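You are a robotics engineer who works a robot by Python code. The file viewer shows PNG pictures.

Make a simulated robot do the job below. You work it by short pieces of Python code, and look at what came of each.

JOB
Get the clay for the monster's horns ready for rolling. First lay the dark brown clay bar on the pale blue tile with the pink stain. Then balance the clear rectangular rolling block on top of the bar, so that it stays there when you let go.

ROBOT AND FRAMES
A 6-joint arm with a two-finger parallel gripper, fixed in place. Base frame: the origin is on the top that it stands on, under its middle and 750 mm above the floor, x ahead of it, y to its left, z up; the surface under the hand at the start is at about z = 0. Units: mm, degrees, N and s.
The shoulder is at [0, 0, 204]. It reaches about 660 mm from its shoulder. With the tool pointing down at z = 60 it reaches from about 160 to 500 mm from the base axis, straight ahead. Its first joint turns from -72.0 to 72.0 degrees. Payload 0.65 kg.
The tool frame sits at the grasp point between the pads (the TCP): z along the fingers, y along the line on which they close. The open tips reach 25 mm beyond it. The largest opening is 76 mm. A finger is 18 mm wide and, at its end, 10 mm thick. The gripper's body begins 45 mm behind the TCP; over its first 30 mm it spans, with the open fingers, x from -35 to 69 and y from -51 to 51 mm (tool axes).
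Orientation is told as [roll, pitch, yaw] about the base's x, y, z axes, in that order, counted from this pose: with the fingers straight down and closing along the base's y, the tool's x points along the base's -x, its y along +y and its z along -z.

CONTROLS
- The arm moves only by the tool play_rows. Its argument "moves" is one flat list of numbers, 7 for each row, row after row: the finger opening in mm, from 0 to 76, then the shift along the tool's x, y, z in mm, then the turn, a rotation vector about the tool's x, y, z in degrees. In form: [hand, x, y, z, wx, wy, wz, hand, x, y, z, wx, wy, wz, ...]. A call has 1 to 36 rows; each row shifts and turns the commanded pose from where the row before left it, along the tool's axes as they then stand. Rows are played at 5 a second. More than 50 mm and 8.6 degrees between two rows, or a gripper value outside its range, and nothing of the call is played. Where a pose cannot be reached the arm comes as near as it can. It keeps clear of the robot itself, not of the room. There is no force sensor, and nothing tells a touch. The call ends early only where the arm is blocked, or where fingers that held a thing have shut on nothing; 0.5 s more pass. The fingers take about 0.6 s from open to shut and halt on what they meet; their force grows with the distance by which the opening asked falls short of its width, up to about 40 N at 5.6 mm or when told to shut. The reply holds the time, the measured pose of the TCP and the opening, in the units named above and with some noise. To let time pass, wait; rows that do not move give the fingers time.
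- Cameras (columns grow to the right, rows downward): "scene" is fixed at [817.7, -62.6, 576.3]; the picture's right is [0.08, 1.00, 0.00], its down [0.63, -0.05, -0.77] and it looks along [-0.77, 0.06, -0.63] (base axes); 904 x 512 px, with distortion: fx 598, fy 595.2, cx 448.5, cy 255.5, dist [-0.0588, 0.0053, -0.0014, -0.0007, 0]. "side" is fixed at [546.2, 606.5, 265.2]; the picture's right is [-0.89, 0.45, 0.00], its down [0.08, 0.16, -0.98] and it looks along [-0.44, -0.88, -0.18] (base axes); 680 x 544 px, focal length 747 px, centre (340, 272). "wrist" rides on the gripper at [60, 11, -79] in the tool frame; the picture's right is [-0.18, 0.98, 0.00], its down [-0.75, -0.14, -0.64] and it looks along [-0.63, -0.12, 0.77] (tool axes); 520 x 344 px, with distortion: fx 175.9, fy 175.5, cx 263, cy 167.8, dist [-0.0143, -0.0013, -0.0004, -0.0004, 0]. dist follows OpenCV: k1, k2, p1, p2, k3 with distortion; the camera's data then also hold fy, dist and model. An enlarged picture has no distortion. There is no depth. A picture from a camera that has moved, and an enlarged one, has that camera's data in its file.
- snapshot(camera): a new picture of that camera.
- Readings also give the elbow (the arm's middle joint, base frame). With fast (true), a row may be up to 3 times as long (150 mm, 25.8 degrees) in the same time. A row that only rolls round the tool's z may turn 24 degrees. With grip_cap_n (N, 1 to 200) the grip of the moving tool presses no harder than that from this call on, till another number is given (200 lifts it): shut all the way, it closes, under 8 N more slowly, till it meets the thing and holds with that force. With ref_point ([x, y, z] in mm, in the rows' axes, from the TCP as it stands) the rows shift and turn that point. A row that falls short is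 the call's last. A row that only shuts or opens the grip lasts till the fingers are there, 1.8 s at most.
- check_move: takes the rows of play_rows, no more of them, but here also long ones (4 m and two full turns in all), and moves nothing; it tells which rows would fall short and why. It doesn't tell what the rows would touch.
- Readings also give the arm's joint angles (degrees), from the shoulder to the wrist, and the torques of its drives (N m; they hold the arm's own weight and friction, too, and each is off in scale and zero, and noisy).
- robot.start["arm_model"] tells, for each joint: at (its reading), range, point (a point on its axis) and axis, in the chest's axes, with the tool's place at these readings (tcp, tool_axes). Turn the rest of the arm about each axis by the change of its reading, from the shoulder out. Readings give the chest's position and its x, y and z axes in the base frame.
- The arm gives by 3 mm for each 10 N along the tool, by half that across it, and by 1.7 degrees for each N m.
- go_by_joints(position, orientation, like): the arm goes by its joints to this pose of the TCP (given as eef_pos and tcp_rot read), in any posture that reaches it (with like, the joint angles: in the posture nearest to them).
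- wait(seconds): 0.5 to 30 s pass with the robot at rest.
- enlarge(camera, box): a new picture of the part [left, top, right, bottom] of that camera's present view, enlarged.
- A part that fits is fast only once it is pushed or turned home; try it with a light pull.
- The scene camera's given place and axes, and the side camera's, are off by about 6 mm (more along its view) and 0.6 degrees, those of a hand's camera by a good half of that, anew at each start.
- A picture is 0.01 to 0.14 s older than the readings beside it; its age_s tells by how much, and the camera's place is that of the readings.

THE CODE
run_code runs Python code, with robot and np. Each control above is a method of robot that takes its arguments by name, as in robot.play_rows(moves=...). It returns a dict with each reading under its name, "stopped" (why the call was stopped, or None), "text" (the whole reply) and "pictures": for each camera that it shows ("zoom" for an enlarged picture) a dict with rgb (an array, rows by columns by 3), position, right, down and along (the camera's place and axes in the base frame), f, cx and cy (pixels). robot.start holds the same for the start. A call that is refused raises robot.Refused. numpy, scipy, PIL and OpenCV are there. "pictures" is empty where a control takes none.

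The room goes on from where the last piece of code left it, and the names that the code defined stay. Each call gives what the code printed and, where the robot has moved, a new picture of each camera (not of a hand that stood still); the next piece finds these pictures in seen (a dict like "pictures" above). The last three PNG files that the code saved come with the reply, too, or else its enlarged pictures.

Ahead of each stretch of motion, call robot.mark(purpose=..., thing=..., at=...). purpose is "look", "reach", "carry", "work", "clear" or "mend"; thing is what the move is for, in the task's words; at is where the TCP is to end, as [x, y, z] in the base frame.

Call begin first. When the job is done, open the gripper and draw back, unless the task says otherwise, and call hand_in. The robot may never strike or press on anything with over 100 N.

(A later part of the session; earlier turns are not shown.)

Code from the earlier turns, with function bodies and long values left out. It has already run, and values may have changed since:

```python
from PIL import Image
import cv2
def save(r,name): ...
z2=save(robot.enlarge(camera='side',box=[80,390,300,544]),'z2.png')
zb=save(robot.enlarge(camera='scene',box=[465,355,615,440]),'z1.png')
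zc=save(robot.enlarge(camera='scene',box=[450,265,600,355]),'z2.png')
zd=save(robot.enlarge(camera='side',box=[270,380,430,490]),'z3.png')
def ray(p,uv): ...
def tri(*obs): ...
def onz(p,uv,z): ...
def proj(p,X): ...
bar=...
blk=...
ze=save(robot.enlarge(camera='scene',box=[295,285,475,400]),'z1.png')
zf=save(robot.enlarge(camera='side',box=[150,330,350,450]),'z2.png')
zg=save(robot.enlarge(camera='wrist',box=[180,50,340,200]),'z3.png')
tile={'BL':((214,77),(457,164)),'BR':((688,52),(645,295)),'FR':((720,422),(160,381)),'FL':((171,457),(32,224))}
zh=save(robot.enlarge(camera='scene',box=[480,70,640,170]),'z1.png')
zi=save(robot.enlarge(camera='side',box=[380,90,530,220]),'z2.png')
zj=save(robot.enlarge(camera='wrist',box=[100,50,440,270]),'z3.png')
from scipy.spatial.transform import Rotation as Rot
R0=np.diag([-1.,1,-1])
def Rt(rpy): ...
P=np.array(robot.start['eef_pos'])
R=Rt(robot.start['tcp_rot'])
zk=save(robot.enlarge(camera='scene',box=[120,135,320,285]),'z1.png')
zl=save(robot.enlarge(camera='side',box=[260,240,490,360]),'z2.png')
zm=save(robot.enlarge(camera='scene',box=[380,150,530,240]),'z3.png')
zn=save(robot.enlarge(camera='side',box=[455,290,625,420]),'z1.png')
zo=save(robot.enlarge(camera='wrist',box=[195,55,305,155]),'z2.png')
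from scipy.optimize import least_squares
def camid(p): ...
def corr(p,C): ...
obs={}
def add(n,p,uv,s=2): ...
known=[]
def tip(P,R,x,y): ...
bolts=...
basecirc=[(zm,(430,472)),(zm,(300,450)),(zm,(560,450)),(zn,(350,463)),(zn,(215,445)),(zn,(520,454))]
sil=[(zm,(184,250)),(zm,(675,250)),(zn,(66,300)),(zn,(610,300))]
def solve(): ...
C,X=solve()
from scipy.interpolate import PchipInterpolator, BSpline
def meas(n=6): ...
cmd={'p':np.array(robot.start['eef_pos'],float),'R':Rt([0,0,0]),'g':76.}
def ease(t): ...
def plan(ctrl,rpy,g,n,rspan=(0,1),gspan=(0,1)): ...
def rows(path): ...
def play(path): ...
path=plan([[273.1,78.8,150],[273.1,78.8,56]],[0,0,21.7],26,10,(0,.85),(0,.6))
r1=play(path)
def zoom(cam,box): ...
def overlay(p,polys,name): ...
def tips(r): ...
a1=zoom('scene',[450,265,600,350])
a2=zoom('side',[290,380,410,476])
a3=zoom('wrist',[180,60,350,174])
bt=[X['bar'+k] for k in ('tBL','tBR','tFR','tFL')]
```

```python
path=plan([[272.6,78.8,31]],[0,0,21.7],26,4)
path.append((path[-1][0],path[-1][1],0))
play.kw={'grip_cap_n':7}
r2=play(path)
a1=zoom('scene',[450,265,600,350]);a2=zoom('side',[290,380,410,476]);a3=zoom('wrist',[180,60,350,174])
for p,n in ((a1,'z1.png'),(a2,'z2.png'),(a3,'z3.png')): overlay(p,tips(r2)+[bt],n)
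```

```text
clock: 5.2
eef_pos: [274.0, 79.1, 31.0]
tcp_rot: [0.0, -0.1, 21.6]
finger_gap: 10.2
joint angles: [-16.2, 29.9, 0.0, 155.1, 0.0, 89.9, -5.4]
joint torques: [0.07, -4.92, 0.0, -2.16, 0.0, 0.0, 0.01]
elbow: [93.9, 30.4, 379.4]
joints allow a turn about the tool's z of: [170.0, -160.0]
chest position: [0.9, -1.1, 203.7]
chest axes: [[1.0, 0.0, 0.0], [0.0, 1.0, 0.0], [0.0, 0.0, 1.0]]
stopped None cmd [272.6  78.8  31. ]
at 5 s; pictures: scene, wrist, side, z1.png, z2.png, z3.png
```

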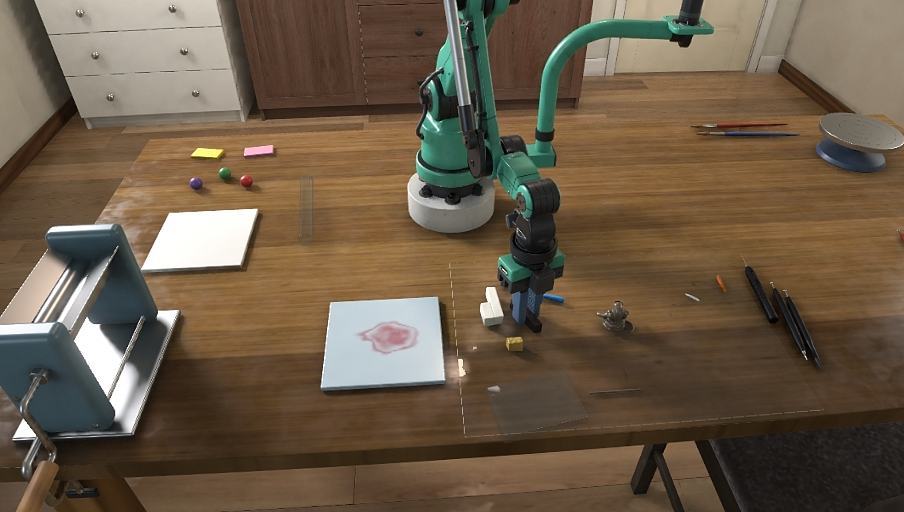

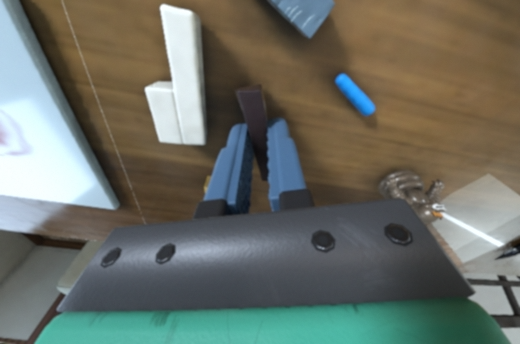

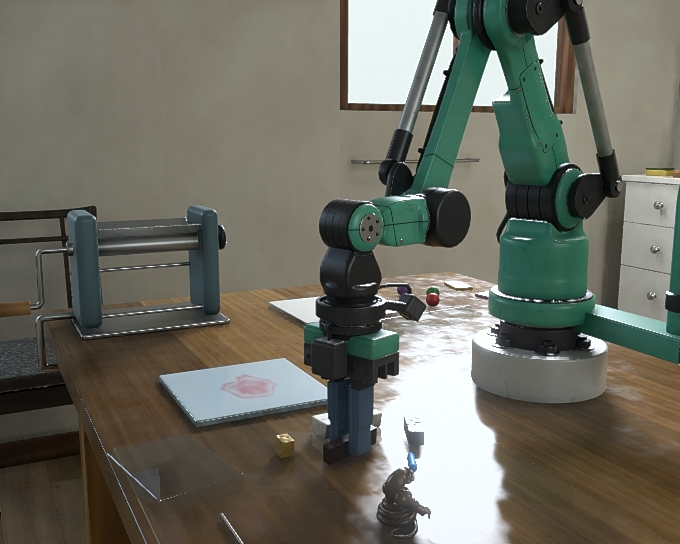

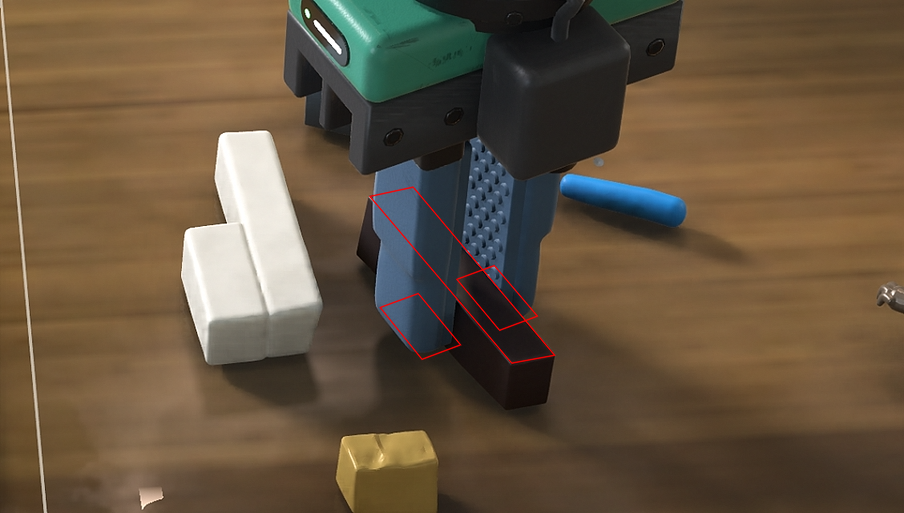

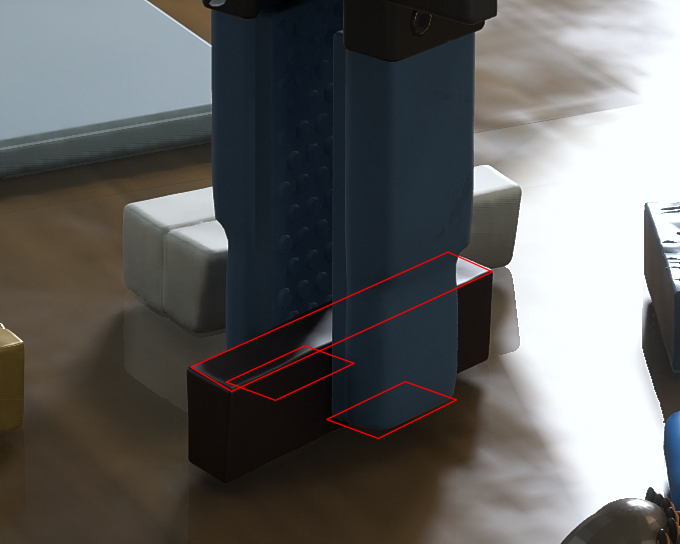

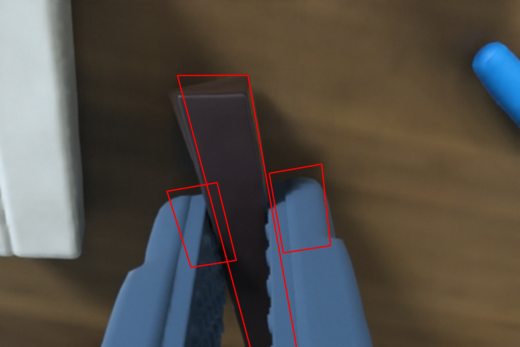

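```python
PL=np.array([298.5,-111,35.0]);YAW=-79.4
path=plan([[272.6,78.8,100],[PL[0],PL[1],100],PL+[0,0,5]],[0,0,YAW],0,21,(.12,.95))
# gentle last millimetres
path[-1]=(PL+[0,0,4.5],path[-1][1],0)
path+=[(PL+[0,0,2],path[-1][1],0),(PL,path[-1][1],0)]
m=np.array(rows(path)).reshape(-1,7);print(np.linalg.norm(m[:,1:4],axis=1),np.linalg.norm(m[:,4:],axis=1))
if np.linalg.norm(m[:,4:],axis=1).max()>8.5:
    path=plan([[272.6,78.8,100],[PL[0],PL[1],100],PL],[0,0,YAW],0,24,(.14,.92))
    m=np.array(rows(path)).reshape(-1,7);print(np.linalg.norm(m[:,1:4],axis=1),np.linalg.norm(m[:,4:],axis=1))
print([ (q.round(0).tolist(),round(Rot.from_matrix(S@R0).as_euler('xyz',degrees=True)[2])) for q,S,g in path])
print(robot.check_move(moves=rows(path))['text'])
```

```text
[ 1.7  5.   7.8 10.4 12.6 14.4 16.  17.2 18.  18.5 18.7 18.5 18.  17.2
 16.  14.4 12.6 10.4  7.8  5.   2.2  2.5  2. ] [0.  0.  0.2 1.8 3.5 4.9 6.1 7.1 7.8 8.3 8.6 8.7 8.5 8.1 7.5 6.6 5.5 4.2
 2.6 0.9 0.  0.  0. ]
[ 1.3  3.9  6.2  8.3 10.1 11.7 13.1 14.2 15.2 15.9 16.3 16.6 16.6 16.3
 15.9 15.2 14.2 13.1 11.7 10.1  8.3  6.2  3.9  1.3] [0.  0.  0.  0.3 1.8 3.3 4.5 5.6 6.4 7.1 7.6 8.  8.1 8.  7.8 7.4 6.8 6.
 5.  3.8 2.5 1.  0.  0. ]
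[([273.0, 79.0, 32.0], 22), ([273.0, 79.0, 36.0], 22), ([273.0, 78.0, 42.0], 22), ([273.0, 77.0, 51.0], 21), ([273.0, 73.0, 60.0], 20), ([274.0, 68.0, 70.0], 16), ([275.0, 59.0, 80.0], 12), ([277.0, 47.0, 88.0], 6), ([279.0, 33.0, 94.0], 0), ([281.0, 18.0, 97.0], -7), ([283.0, 2.0, 99.0], -15), ([285.0, -15.0, 100.0], -23), ([288.0, -31.0, 100.0], -31), ([290.0, -47.0, 98.0], -39), ([292.0, -63.0, 95.0], -47), ([294.0, -77.0, 90.0], -54), ([295.0, -89.0, 83.0], -61), ([297.0, -98.0, 74.0], -67), ([298.0, -105.0, 64.0], -72), ([298.0, -108.0, 54.0], -76), ([298.0, -110.0, 46.0], -78), ([298.0, -111.0, 40.0], -79), ([298.0, -111.0, 36.0], -79), ([298.0, -111.0, 35.0], -79)]
every row is in reach
at 5 s; pictures: scene, wrist, side
```

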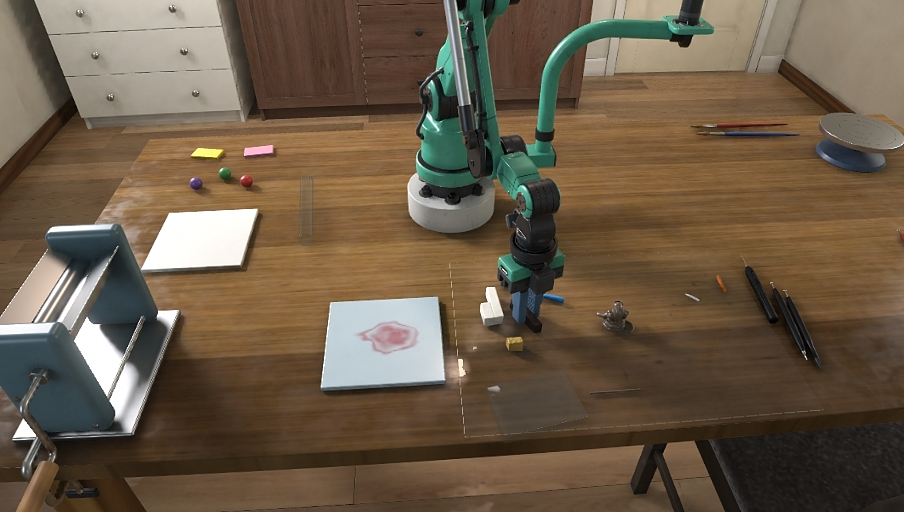

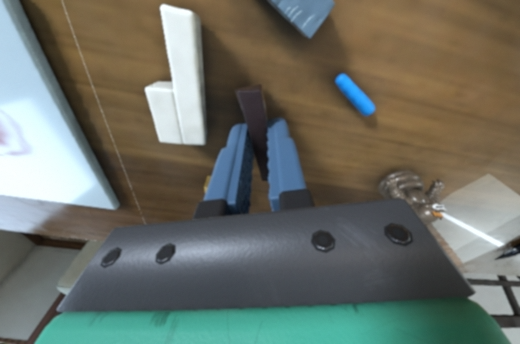

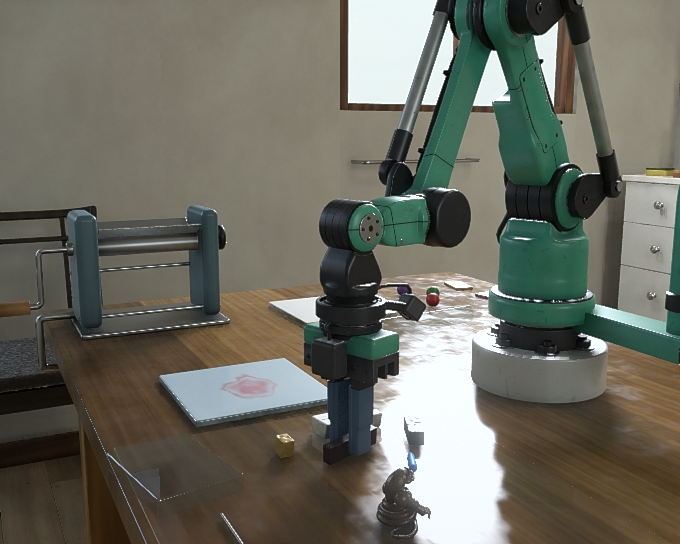

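```python
robot.mark(purpose='carry',thing='dark brown clay bar',at=PL.tolist())
r3=play(path)
a1=zoom('scene',[320,295,450,369]);a2=zoom('side',[195,335,305,423]);a3=zoom('wrist',[180,60,350,174])
for p,n in ((a1,'z1.png'),(a2,'z2.png'),(a3,'z3.png')): overlay(p,tips(r3),n)
b1,b2,b3=a1,a2,a3
```

```text
clock: 10.2
eef_pos: [298.3, -109.9, 35.0]
tcp_rot: [-0.2, 0.0, -79.2]
finger_gap: 9.7
joint angles: [20.3, 33.9, 0.0, 147.5, -0.1, 90.2, 58.9]
joint torques: [0.36, -5.41, 0.1, -2.39, 0.05, -0.01, -0.01]
elbow: [107.9, -37.7, 369.2]
joints allow a turn about the tool's z of: [110.0, -230.0]
chest position: [0.9, -1.1, 203.7]
chest axes: [[1.0, 0.0, 0.0], [0.0, 1.0, 0.0], [0.0, 0.0, 1.0]]
stopped None cmd [ 298.5 -111.    35. ]
at 10 s; pictures: scene, wrist, side, z1.png, z2.png, z3.png
```

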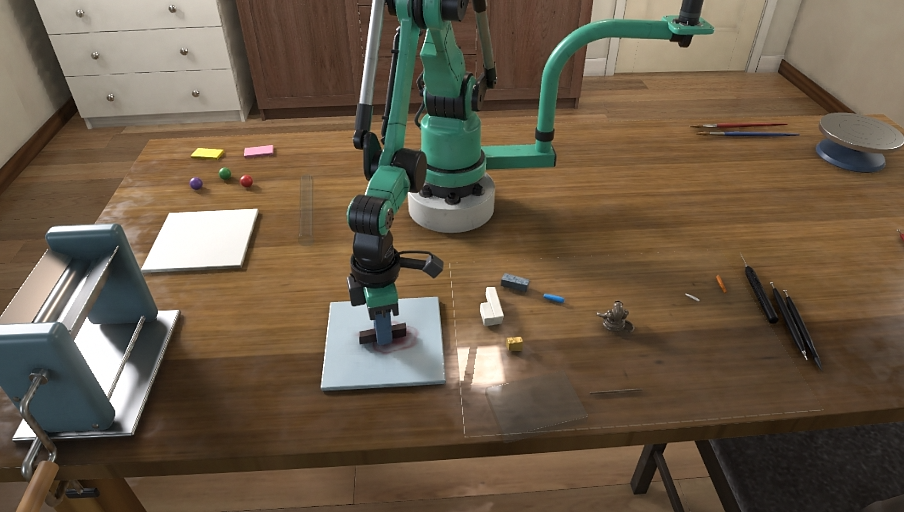

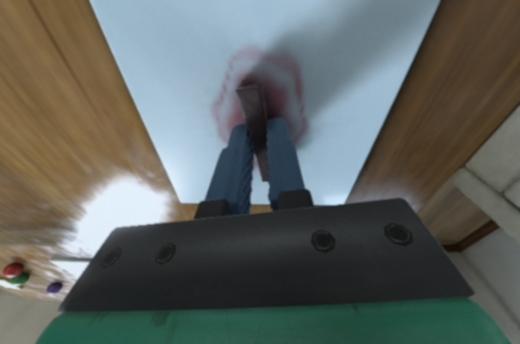

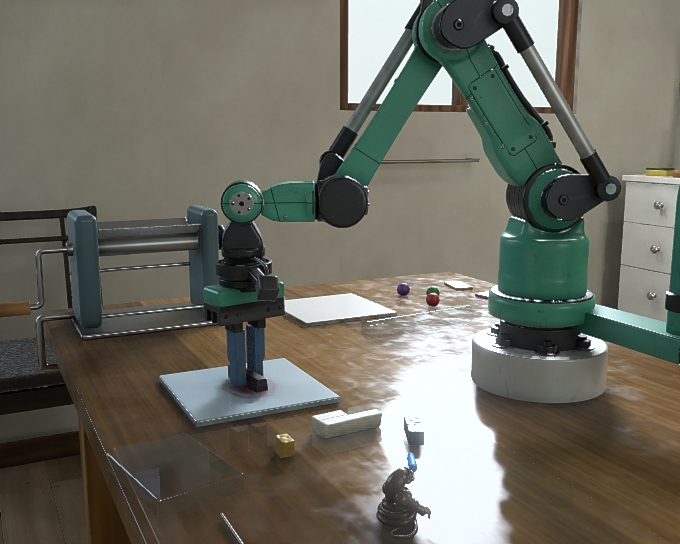

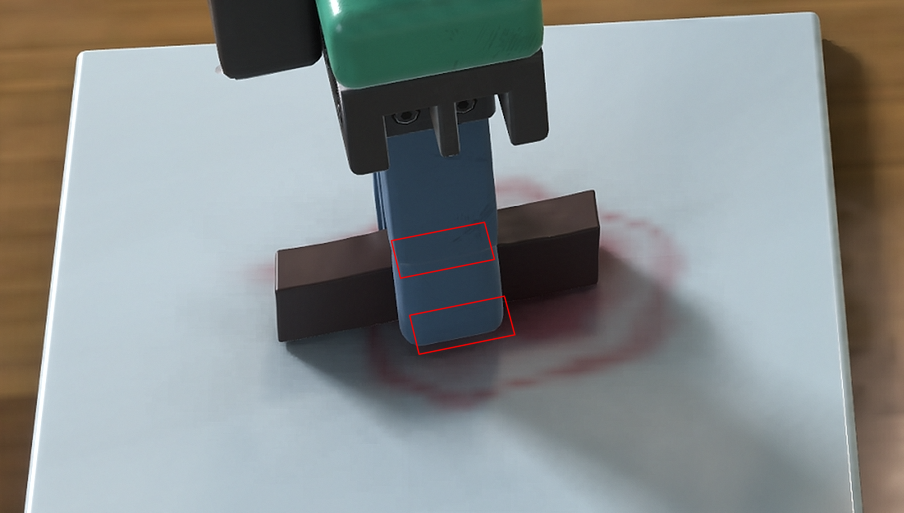

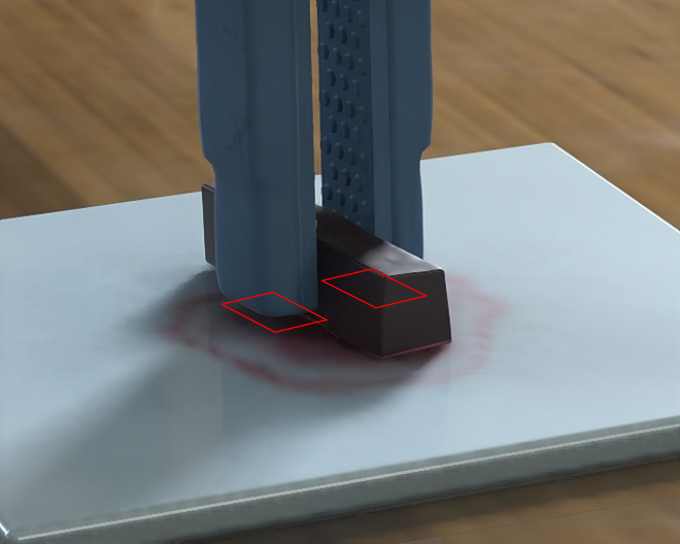

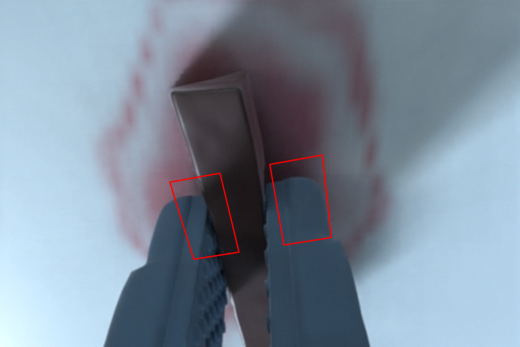

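```python
for k,a,b in (('t+f',(599,227),(384,275)),('t+b',(594,190),(444,269)),('b+f',(598,283),(382,357)),('t-f',(277,290),(202,185)),('b-f',(279,342),(206,262)),('tileBL',(79,52),(553,143))):
    print(k,*tri((corr(b1,C),a),(corr(b2,C),b)))
```

```text
t+f [297.5 -81.6  22.9] [0.02, 0.02]
t+b [286.7 -82.4  21.9] [0.1, 0.1]
b+f [298.  -82.5   8.4] [0.07, 0.07]
t-f [ 309.2 -140.9   23.4] [0.14, 0.14]
b-f [ 308.6 -142.     8.8] [0.09, 0.09]
tileBL [ 224.7 -185.3    6.6] [0.12, 0.12]
at 10 s; pictures: none, as the robot has not moved
```

```python
PL=PL-[0,0,1.6]
robot.mark(purpose='carry',thing='dark brown clay bar',at=PL.tolist())
r4=play([(PL,cmd['R'],0)])
robot.mark(purpose='clear',thing='dark brown clay bar',at=PL.tolist())
r5=play([(PL,cmd['R'],24)])
BC=np.mean([X['blk'+k] for k in 'ABCD'],0);print(BC)
path=plan([[PL[0],PL[1],100],[BC[0]-.8,BC[1],100],[BC[0]-.8,BC[1],52]],[0,0,YAW],76,15,gspan=(.15,.7))
print(robot.check_move(moves=rows(path))['text'])
robot.mark(purpose='reach',thing='clear rectangular rolling block',at=[BC[0],BC[1],30.])
r6=play(path)
bl=[X['blk'+k] for k in 'ABCD']
a1=zoom('scene',[465,355,615,440]);a2=zoom('side',[90,405,250,533]);a3=zoom('wrist',[110,20,410,220])
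for p,n in ((a1,'z1.png'),(a2,'z2.png'),(a3,'z3.png')): overlay(p,tips(r6)+[bl],n)
```

```text
clock: 10.6
eef_pos: [298.4, -109.9, 34.5]
tcp_rot: [-0.2, 0.1, -79.2]
finger_gap: 9.7
joint angles: [20.3, 34.1, 0.0, 147.7, -0.1, 90.2, 58.9]
joint torques: [-0.01, -4.24, 0.03, -1.35, 0.0, -0.03, 0.01]
elbow: [107.9, -37.7, 369.2]
joints allow a turn about the tool's z of: [110.0, -230.0]
chest position: [0.9, -1.1, 203.7]
chest axes: [[1.0, 0.0, 0.0001], [0.0, 1.0, 0.0], [-0.0001, 0.0, 1.0]]
stopped None cmd [ 298.5 -111.    33.4]
clock: 11.6
eef_pos: [298.6, -110.3, 32.6]
tcp_rot: [0.0, -0.1, -79.5]
finger_gap: 23.9
joint angles: [20.3, 34.7, 0.0, 148.5, 0.0, 90.0, 59.2]
joint torques: [-0.13, -6.15, 0.0, -2.7, 0.08, -0.01, 0.01]
elbow: [106.2, -39.8, 368.5]
joints allow a turn about the tool's z of: [110.0, -230.0]
chest position: [0.9, -1.1, 203.7]
chest axes: [[1.0, 0.0, 0.0], [0.0, 1.0, 0.0], [0.0, 0.0, 1.0]]
stopped None cmd [ 298.5 -111.    33.4]
[421.1  63.2  17.3]
every row is in reach
clock: 15.1
eef_pos: [420.6, 64.1, 50.8]
tcp_rot: [-0.1, -0.2, -79.6]
finger_gap: 76.0
joint angles: [-8.6, 52.4, 0.0, 123.0, -0.1, 90.1, 88.1]
joint torques: [0.06, -7.94, 0.08, -3.46, 0.05, -0.03, -0.02]
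elbow: [155.9, 23.7, 324.3]
joints allow a turn about the tool's z of: [80.0, -260.0]
chest position: [0.9, -1.1, 203.7]
chest axes: [[1.0, 0.0, 0.0], [0.0, 1.0, 0.0], [0.0, 0.0, 1.0]]
stopped None cmd [420.3  63.2  52. ]
at 15 s; pictures: scene, wrist, side, z1.png, z2.png, z3.png
```

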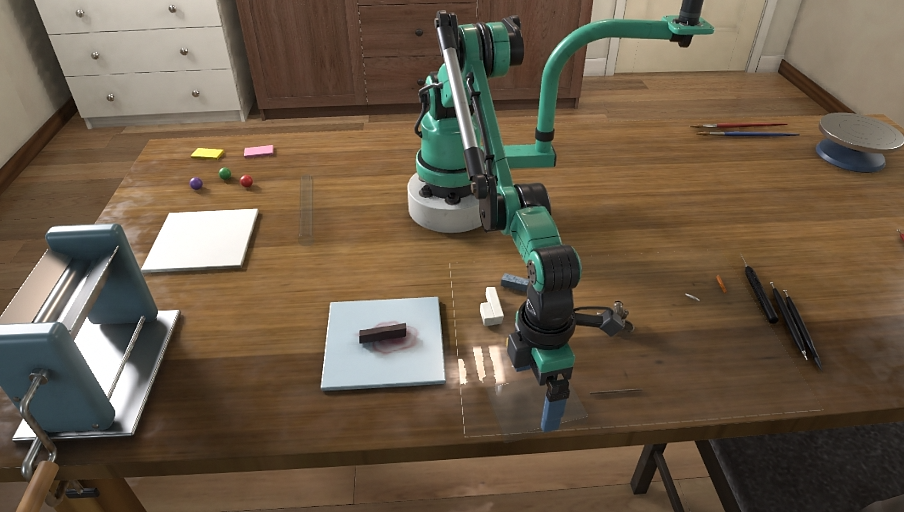

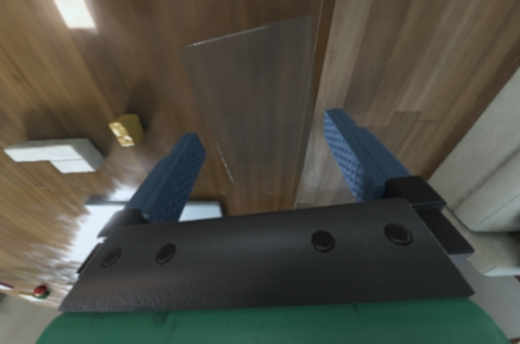

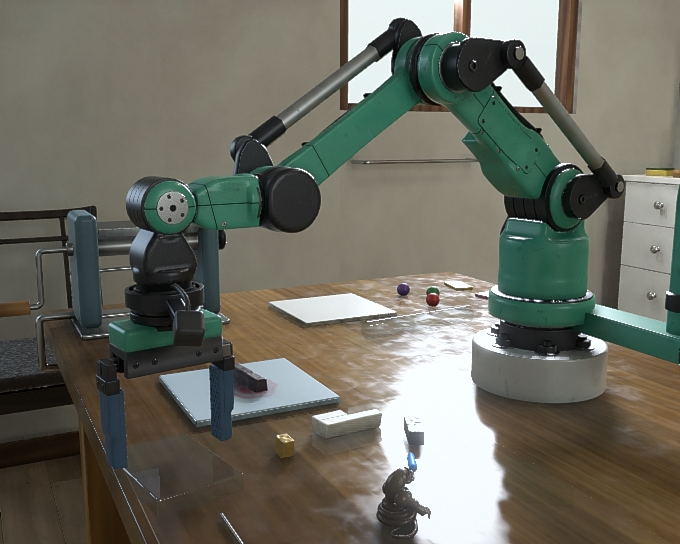

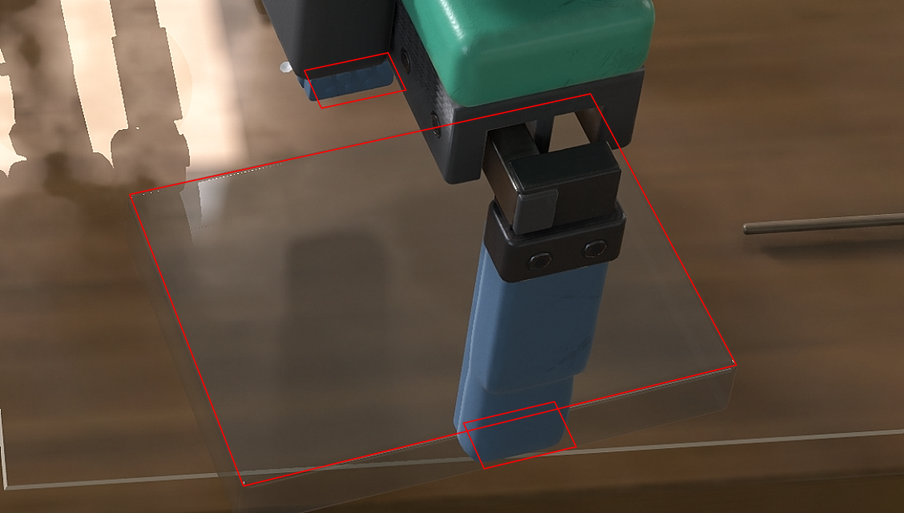

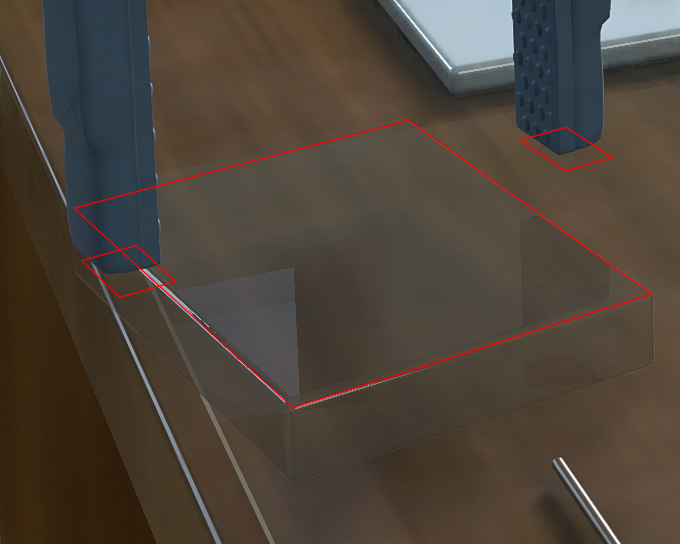

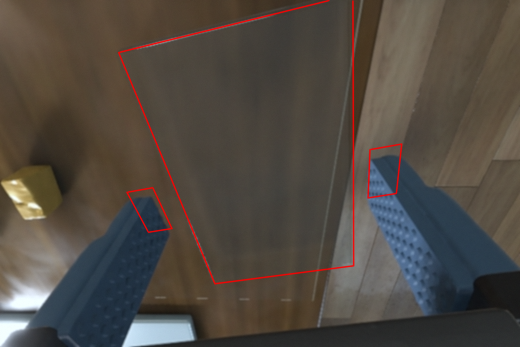

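```python
for k,a,b,xy in (('back -9',(310,101),(518,133),(-9,-38)),('back +9',(393,87),(560,154),(9,-38))):
    Y,e=tri((corr(a1,C),a),(corr(a2,C),b));print(k,Y,e,tip(np.array(r6['eef_pos']),Rt(r6['tcp_rot']),*xy))
c1=zoom('scene',[320,295,450,369]);c2=zoom('side',[195,335,305,423]);c3=zoom('wrist',[120,5,420,203])
Image.fromarray(c1['rgb']).save('z1.png');Image.fromarray(c2['rgb']).save('z2.png')
im=np.clip((c3['rgb'].astype(float)-40)*2.4,0,255).astype(np.uint8)
Image.fromarray(im).resize((1040,694),Image.BICUBIC).save('z3.png')
```

```text
back -9 [384.2  46.2  26.7] [0.43, 0.43] [384.8  48.3  25.9]
back +9 [381.9  63.2  27.8] [0.4, 0.4] [381.6  66.   25.8]
at 15 s; pictures: z1.png, z2.png, z3.png
```

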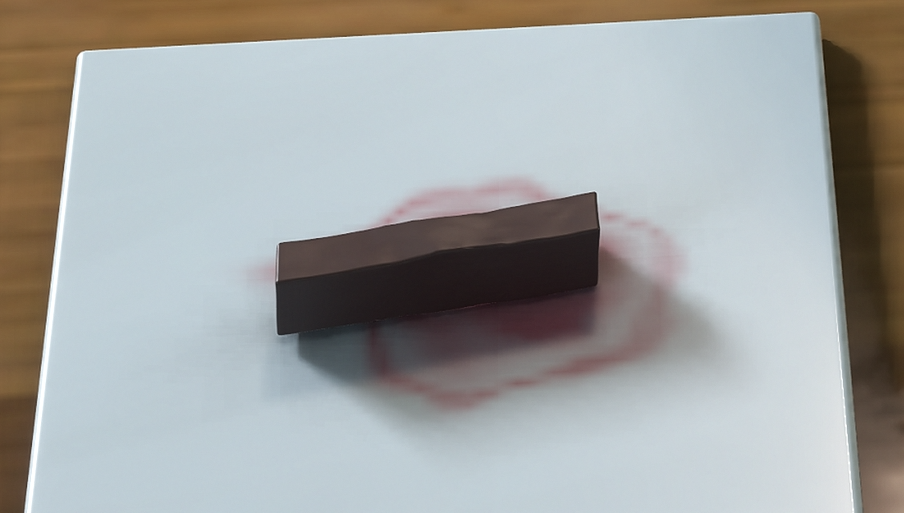

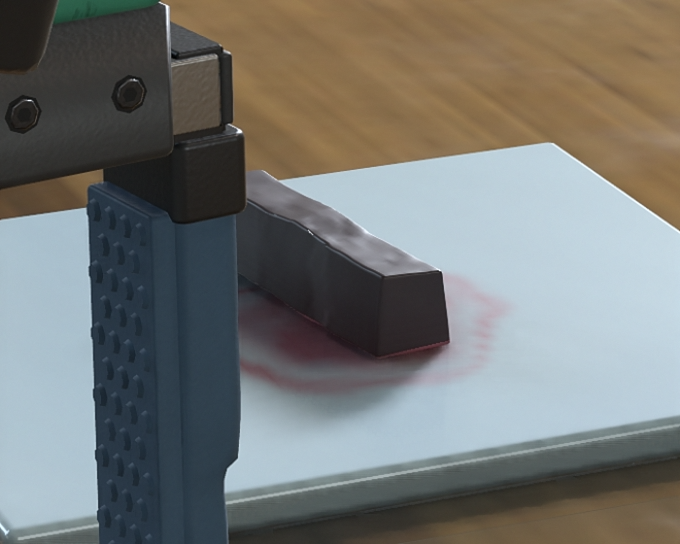

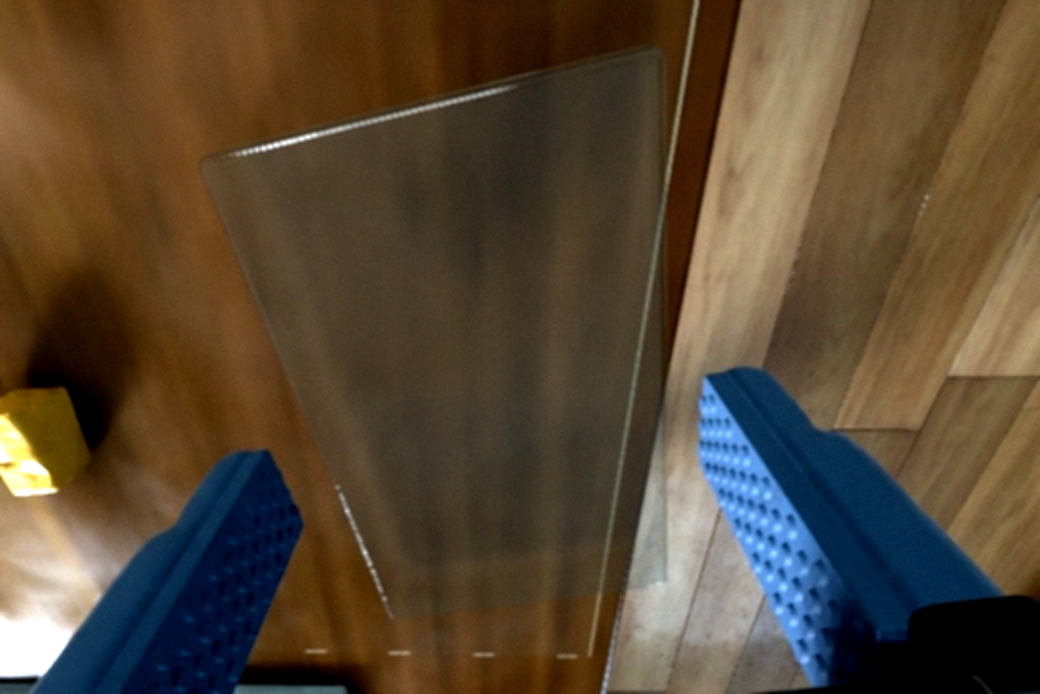

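```python
P6=np.array(r6['eef_pos']);R6=Rt(r6['tcp_rot']);q=corr(c3,C)
for n,uv,z in (('fL',(268,451),27.2),('fL',(302,522),27.2),('fR',(704,376),27.2),('fR',(699,447),27.2),('B',(200,165),17),('A',(393,618),17),('C',(664,55),17),('D',(667,580),17)):
    print(n,R6.T@(onz(q,np.array(uv)/2,z)-P6))
d1=zoom('scene',[350,312,420,352]);d2=zoom('side',[220,355,280,403])
Image.fromarray(np.clip(d1['rgb'].astype(float)*1.6,0,255).astype(np.uint8)).save('z1.png');Image.fromarray(np.clip(d2['rgb'].astype(float)*1.4,0,255).astype(np.uint8)).save('z2.png')
```

```text
fL [  5.8 -39.2  23.6]
fL [-10.3 -39.3  23.7]
fR [ 6.  38.  23.5]
fR [-7.3 37.7 23.6]
B [ 47.9 -34.3  33.7]
A [-49.  -33.6  34. ]
C [47.8 33.7 33.6]
D [-48.2  34.3  33.9]
at 15 s; pictures: z1.png, z2.png
```

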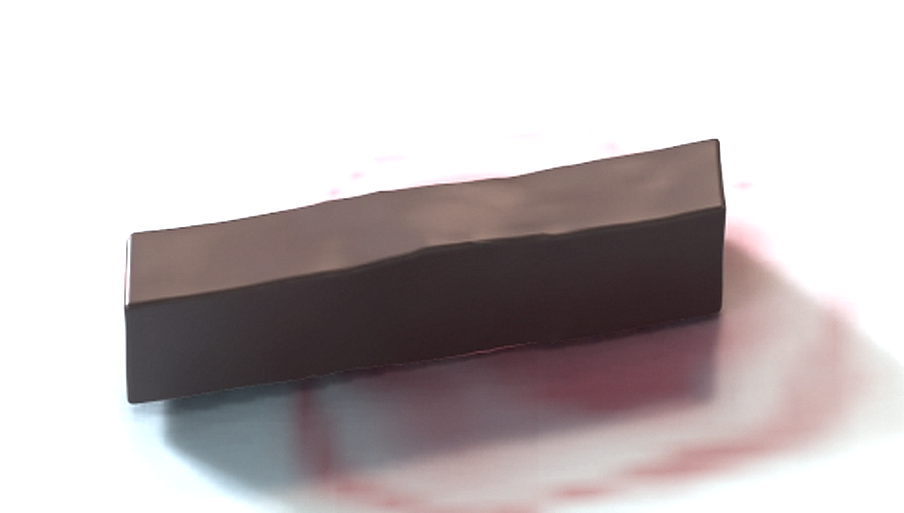

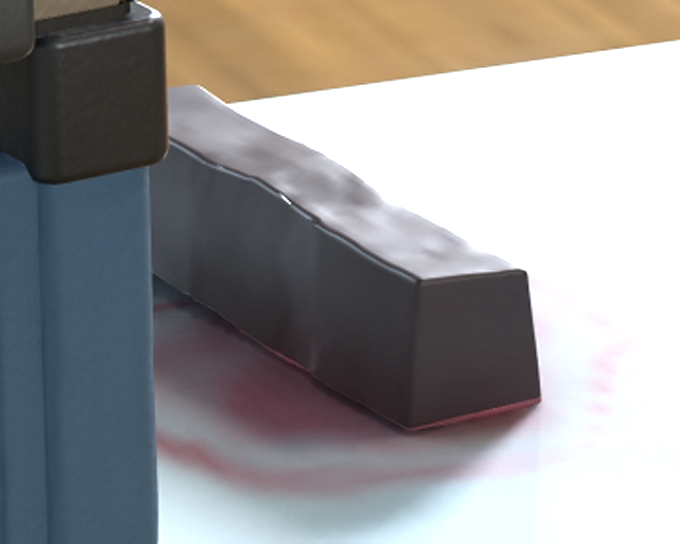

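```python
G=cmd['p']+[.3,1.3,-20.5]
robot.mark(purpose='reach',thing='clear rectangular rolling block',at=G.tolist())
path=plan([G],[0,0,YAW],76,5)
path.append((path[-1][0],path[-1][1],0))
play.kw={'grip_cap_n':18}
r7=play(path)
a1=zoom('scene',[465,360,615,445]);a2=zoom('side',[90,405,250,533]);a3=zoom('wrist',[120,5,420,203])
for p,n in ((a1,'z1.png'),(a2,'z2.png')): overlay(p,tips(r7)+[bl],n)
im=np.clip((a3['rgb'].astype(float)-40)*2.4,0,255).astype(np.uint8)
Image.fromarray(im).resize((1040,694),Image.BICUBIC).save('z3.png')
```

```text
clock: 17.2
eef_pos: [420.5, 63.4, 31.5]
tcp_rot: [-0.2, -0.2, -79.6]
finger_gap: 69.6
joint angles: [-8.7, 56.0, 0.0, 126.5, -0.1, 90.2, 88.3]
joint torques: [0.0, -8.49, 0.02, -3.48, -0.05, 0.0, 0.04]
elbow: [165.8, 23.8, 317.8]
joints allow a turn about the tool's z of: [80.0, -260.0]
chest position: [0.9, -1.1, 203.7]
chest axes: [[1.0, 0.0, 0.0], [0.0, 1.0, 0.0], [0.0, 0.0, 1.0]]
stopped None cmd [420.6  64.5  31.5]
at 17 s; pictures: scene, wrist, side, z1.png, z2.png, z3.png
```

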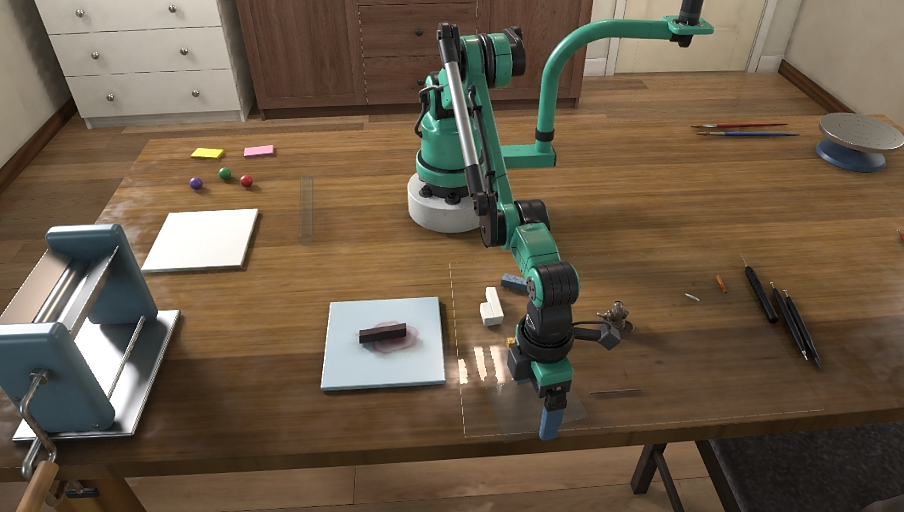

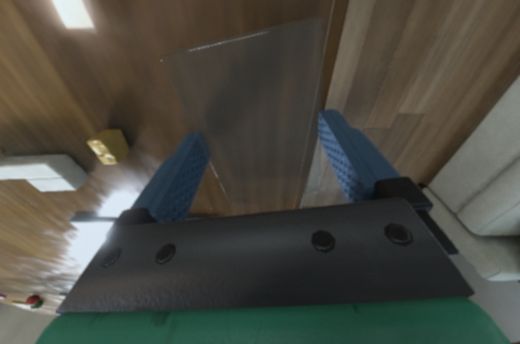

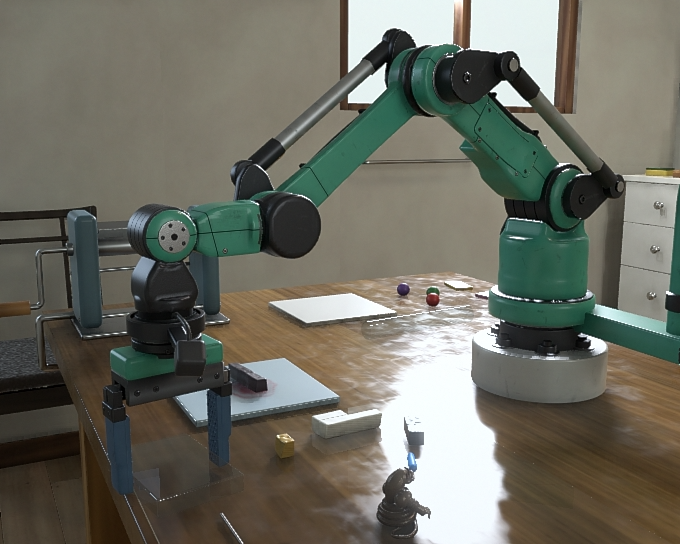

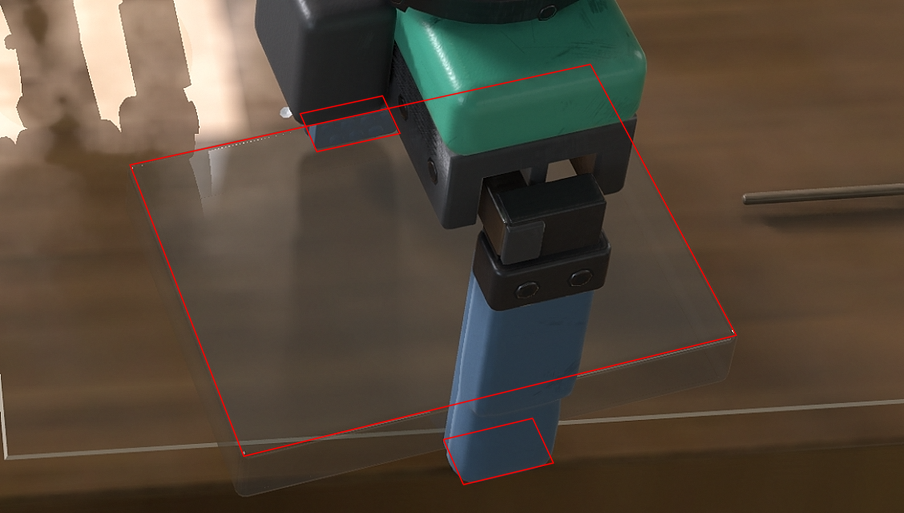

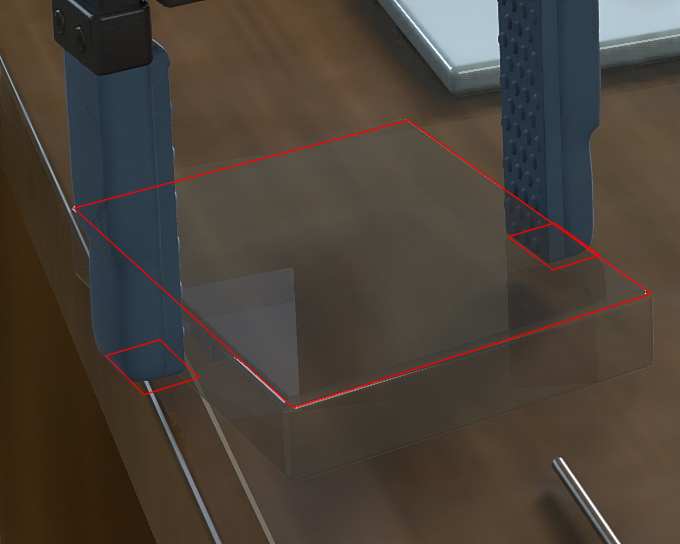

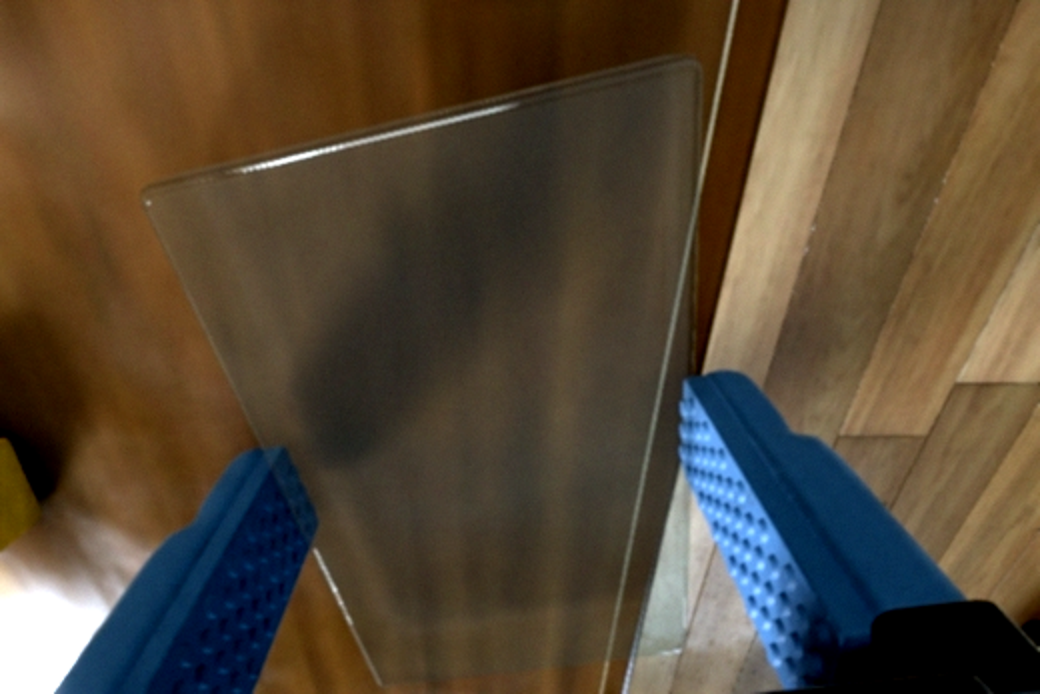

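```python
T={}
for k,a,b in (('t+f',(724,208),(419,280)),('t+b',(718,139),(526,270)),('t-b',(132,234),(199,85)),('midf',(470,242),(285,198)),('b+f',(721,311),(411,431))):
    T[k],e=tri((corr(d1,C),a),(corr(d2,C),b));print(k,T[k],e)
T['t-f']=onz(corr(d1,C),(128,304),T['t-b'][2]+.5);print(T['t-f'])
print('midb',onz(corr(d1,C),(460,182),T['midf'][2]-.5))
print('b+b',onz(corr(d2,C),(541,402),7.6))
BT=np.mean([T[k] for k in ('t+f','t+b','t-f','t-b')],0);print(BT)
u=np.array([np.cos(np.radians(10.6)),np.sin(np.radians(10.6)),0])
print({k:round(float((v-BT)@u),1) for k,v in T.items()})
for k,a,b in (('Cb',(727,380),(294,480)),('Db',(241,497),(77,276))):
    print(k,*tri((corr(a1,C),a),(corr(a2,C),b)))
```

```text
t+f [297.8 -81.6  22.6] [0.07, 0.07]
t+b [287.3 -82.   21.8] [0.06, 0.06]
t-b [ 298.1 -140.7   24.4] [0.09, 0.09]
midf [ 301.3 -107.    23.5] [0.04, 0.04]
b+f [298.4 -82.6   8.2] [0.03, 0.03]
[ 308.2 -140.6   24.9]
midb [ 292.4 -108.1   23. ]
b+b [284.6 -86.    7.6]
[ 297.9 -111.2   23.4]
{'t+f': 5.4, 't+b': -5.0, 't-b': -5.1, 'midf': 4.2, 'b+f': 5.8, 't-f': 4.8}
Cb [446.  118.    4.2] [0.3, 0.3]
Db [464.   21.4   3.7] [0.16, 0.16]
at 17 s; pictures: none, as the robot has not moved
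```

```python
H=np.array([298.2,-111,57])
path=plan([[G[0],G[1],100],[H[0],H[1],100],H],[0,0,YAW],0,17)
print(robot.check_move(moves=rows(path))['text'])
robot.mark(purpose='carry',thing='clear rectangular rolling block',at=[298.2,-111,50])
r8=play(path)
e1=zoom('scene',[320,295,450,369]);e2=zoom('side',[180,320,320,432]);e3=zoom('wrist',[120,5,420,203])
Image.fromarray(e1['rgb']).save('z1.png');Image.fromarray(e2['rgb']).save('z2.png')
Image.fromarray(e3['rgb']).resize((1040,694),Image.BICUBIC).save('z3.png')
```

```text
every row is in reach
clock: 21.1
eef_pos: [298.0, -110.9, 57.5]
tcp_rot: [-0.1, -0.2, -79.6]
finger_gap: 69.6
joint angles: [20.2, 28.3, 0.0, 141.8, -0.1, 90.1, 59.3]
joint torques: [-0.12, -5.25, -0.06, -2.81, 0.05, -0.02, 0.03]
elbow: [87.7, -32.4, 379.1]
joints allow a turn about the tool's z of: [110.0, -230.0]
chest position: [0.9, -1.1, 203.7]
chest axes: [[1.0, 0.0, 0.0], [0.0, 1.0, 0.0], [0.0, 0.0, 1.0]]
stopped None cmd [ 298.2 -111.    57. ]
at 21 s; pictures: scene, wrist, side, z1.png, z2.png, z3.png
```

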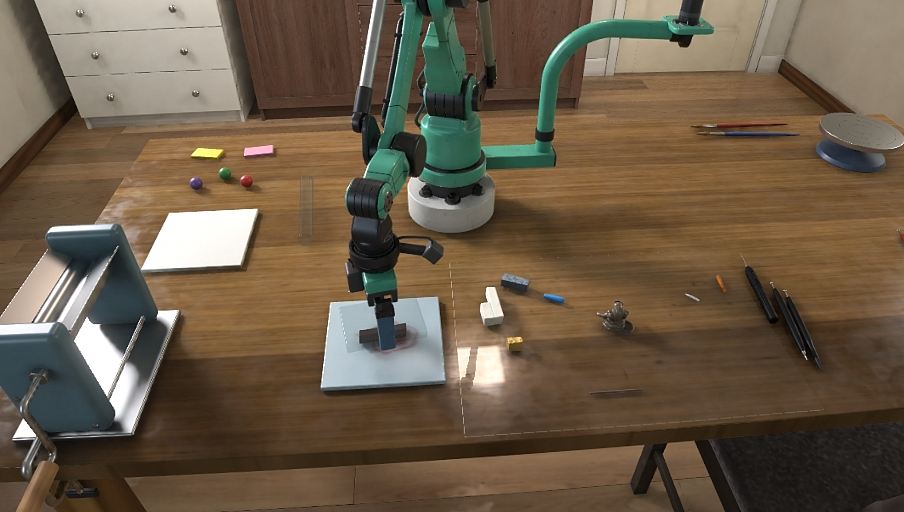

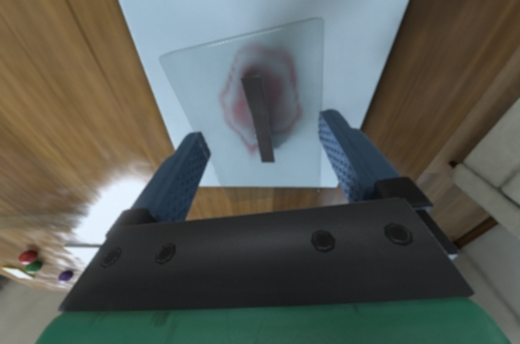

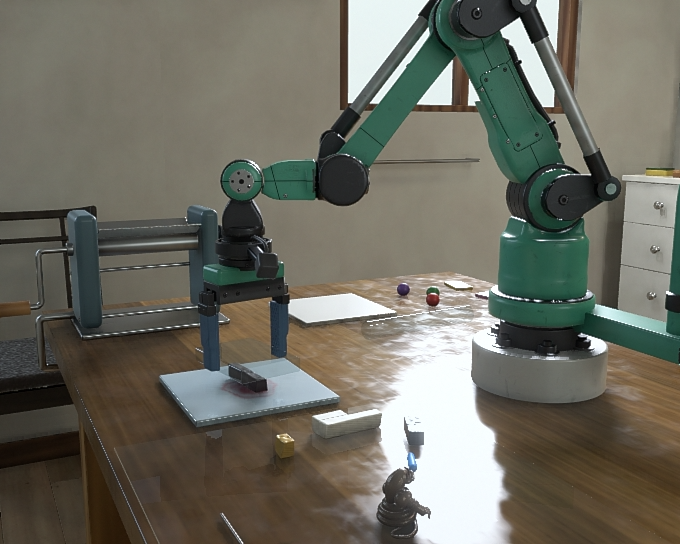

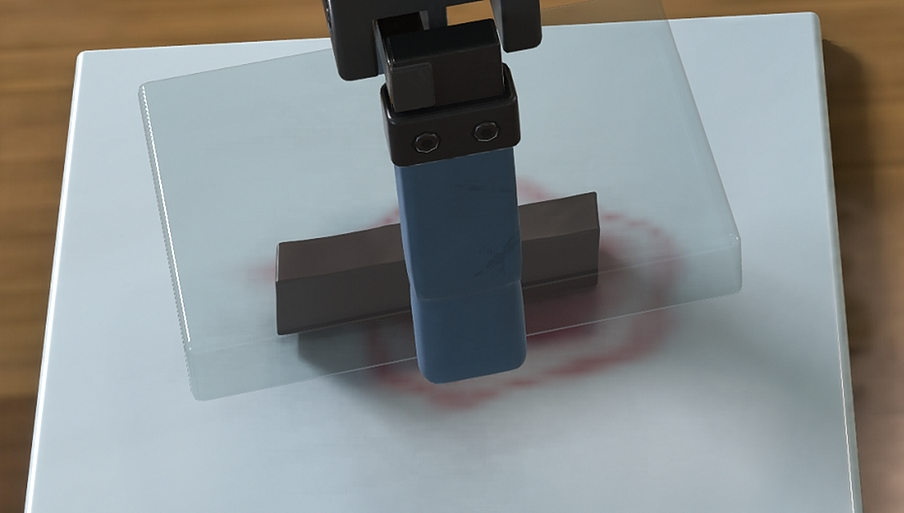

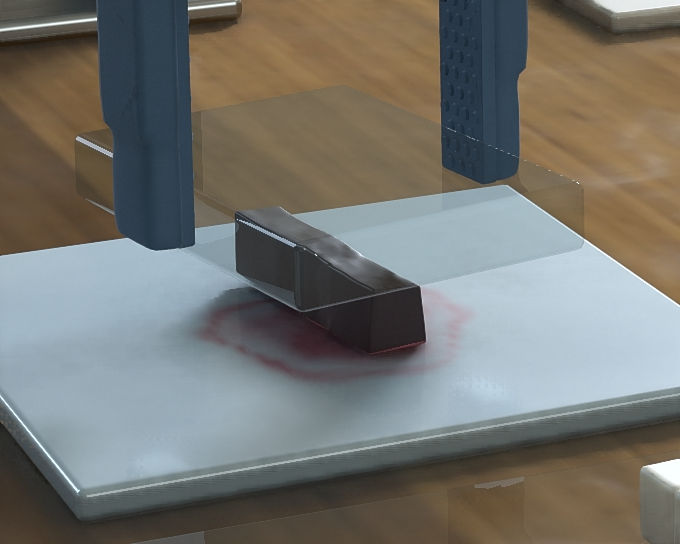

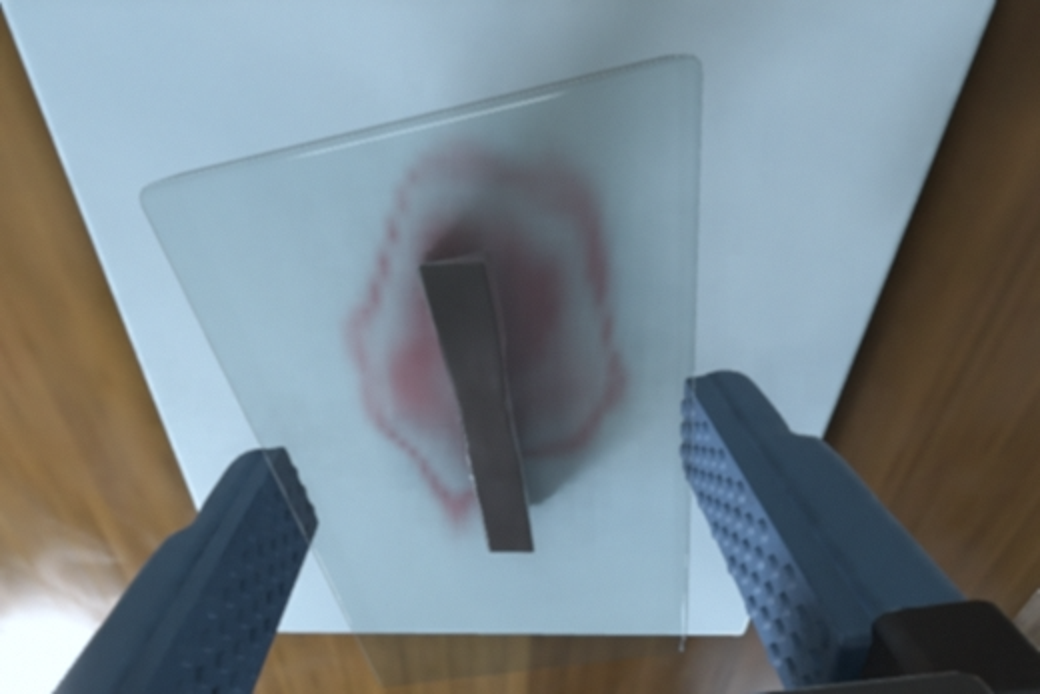

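```python
v=np.array([-u[1],u[0],0]);M=np.array([u,v,[0,0,1]])
O=np.array([BT[0],BT[1],0])
for k,a,b in (('A',(141,85),(342,85)),('C',(739,236),(299,247)),('D',(189,348),(77,136)),('Cb',(741,292),(300,312)),('Db',(194,402),(77,196))):
    Y,e=tri((corr(e1,C),a),(corr(e2,C),b));print(k,Y,e,M@(Y-O))
print('B',M@(onz(corr(e2,C),(583,183),42.7)-O),'Bb',M@(onz(corr(e2,C),(584,246),29.7)-O))
q=corr(e3,C)
for n,uv,z in (('B',(140,200),42.5),('A',(380,684),42.5),('C',(701,66),42.5),('D',(684,651),42.5),('+b',(420,266),21.8),('+f',(485,262),22.6),('-b',(490,551),24.4),('-f',(533,551),24.9),('mb',(465,430),23),('mf',(512,420),23.5)):
    print(n,M@(onz(q,np.array(uv)/2,z)-O))
```

```text
A [ 273.7 -165.5   43.4] [0.0, 0.0] [-33.7 -48.9  43.4]
C [322.3 -56.1  43.6] [0.46, 0.46] [34.1 49.7 43.6]
D [ 340.3 -153.    43.4] [0.01, 0.01] [ 34.  -48.9  43.4]
Cb [322.6 -56.1  29.8] [0.17, 0.17] [34.5 49.6 29.8]
Db [ 340.5 -153.7   29.5] [0.13, 0.13] [ 34.2 -49.6  29.5]
B [-35.8  47.3  42.7] Bb [-34.2  49.7  29.7]
B [-37.2  48.5  42.5]
A [-37.1 -48.9  42.5]
C [31.6 48.5 42.5]
D [ 31.4 -49.9  42.5]
+b [-7.9 30.3 21.8]
+f [ 2.8 29.  22.6]
-b [ -7.6 -29.2  24.4]
-f [  1.9 -30.6  24.9]
mb [-6.9  0.4 23. ]
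mf [ 2.6  1.1 23.5]
at 21 s; pictures: none, as the robot has not moved
```

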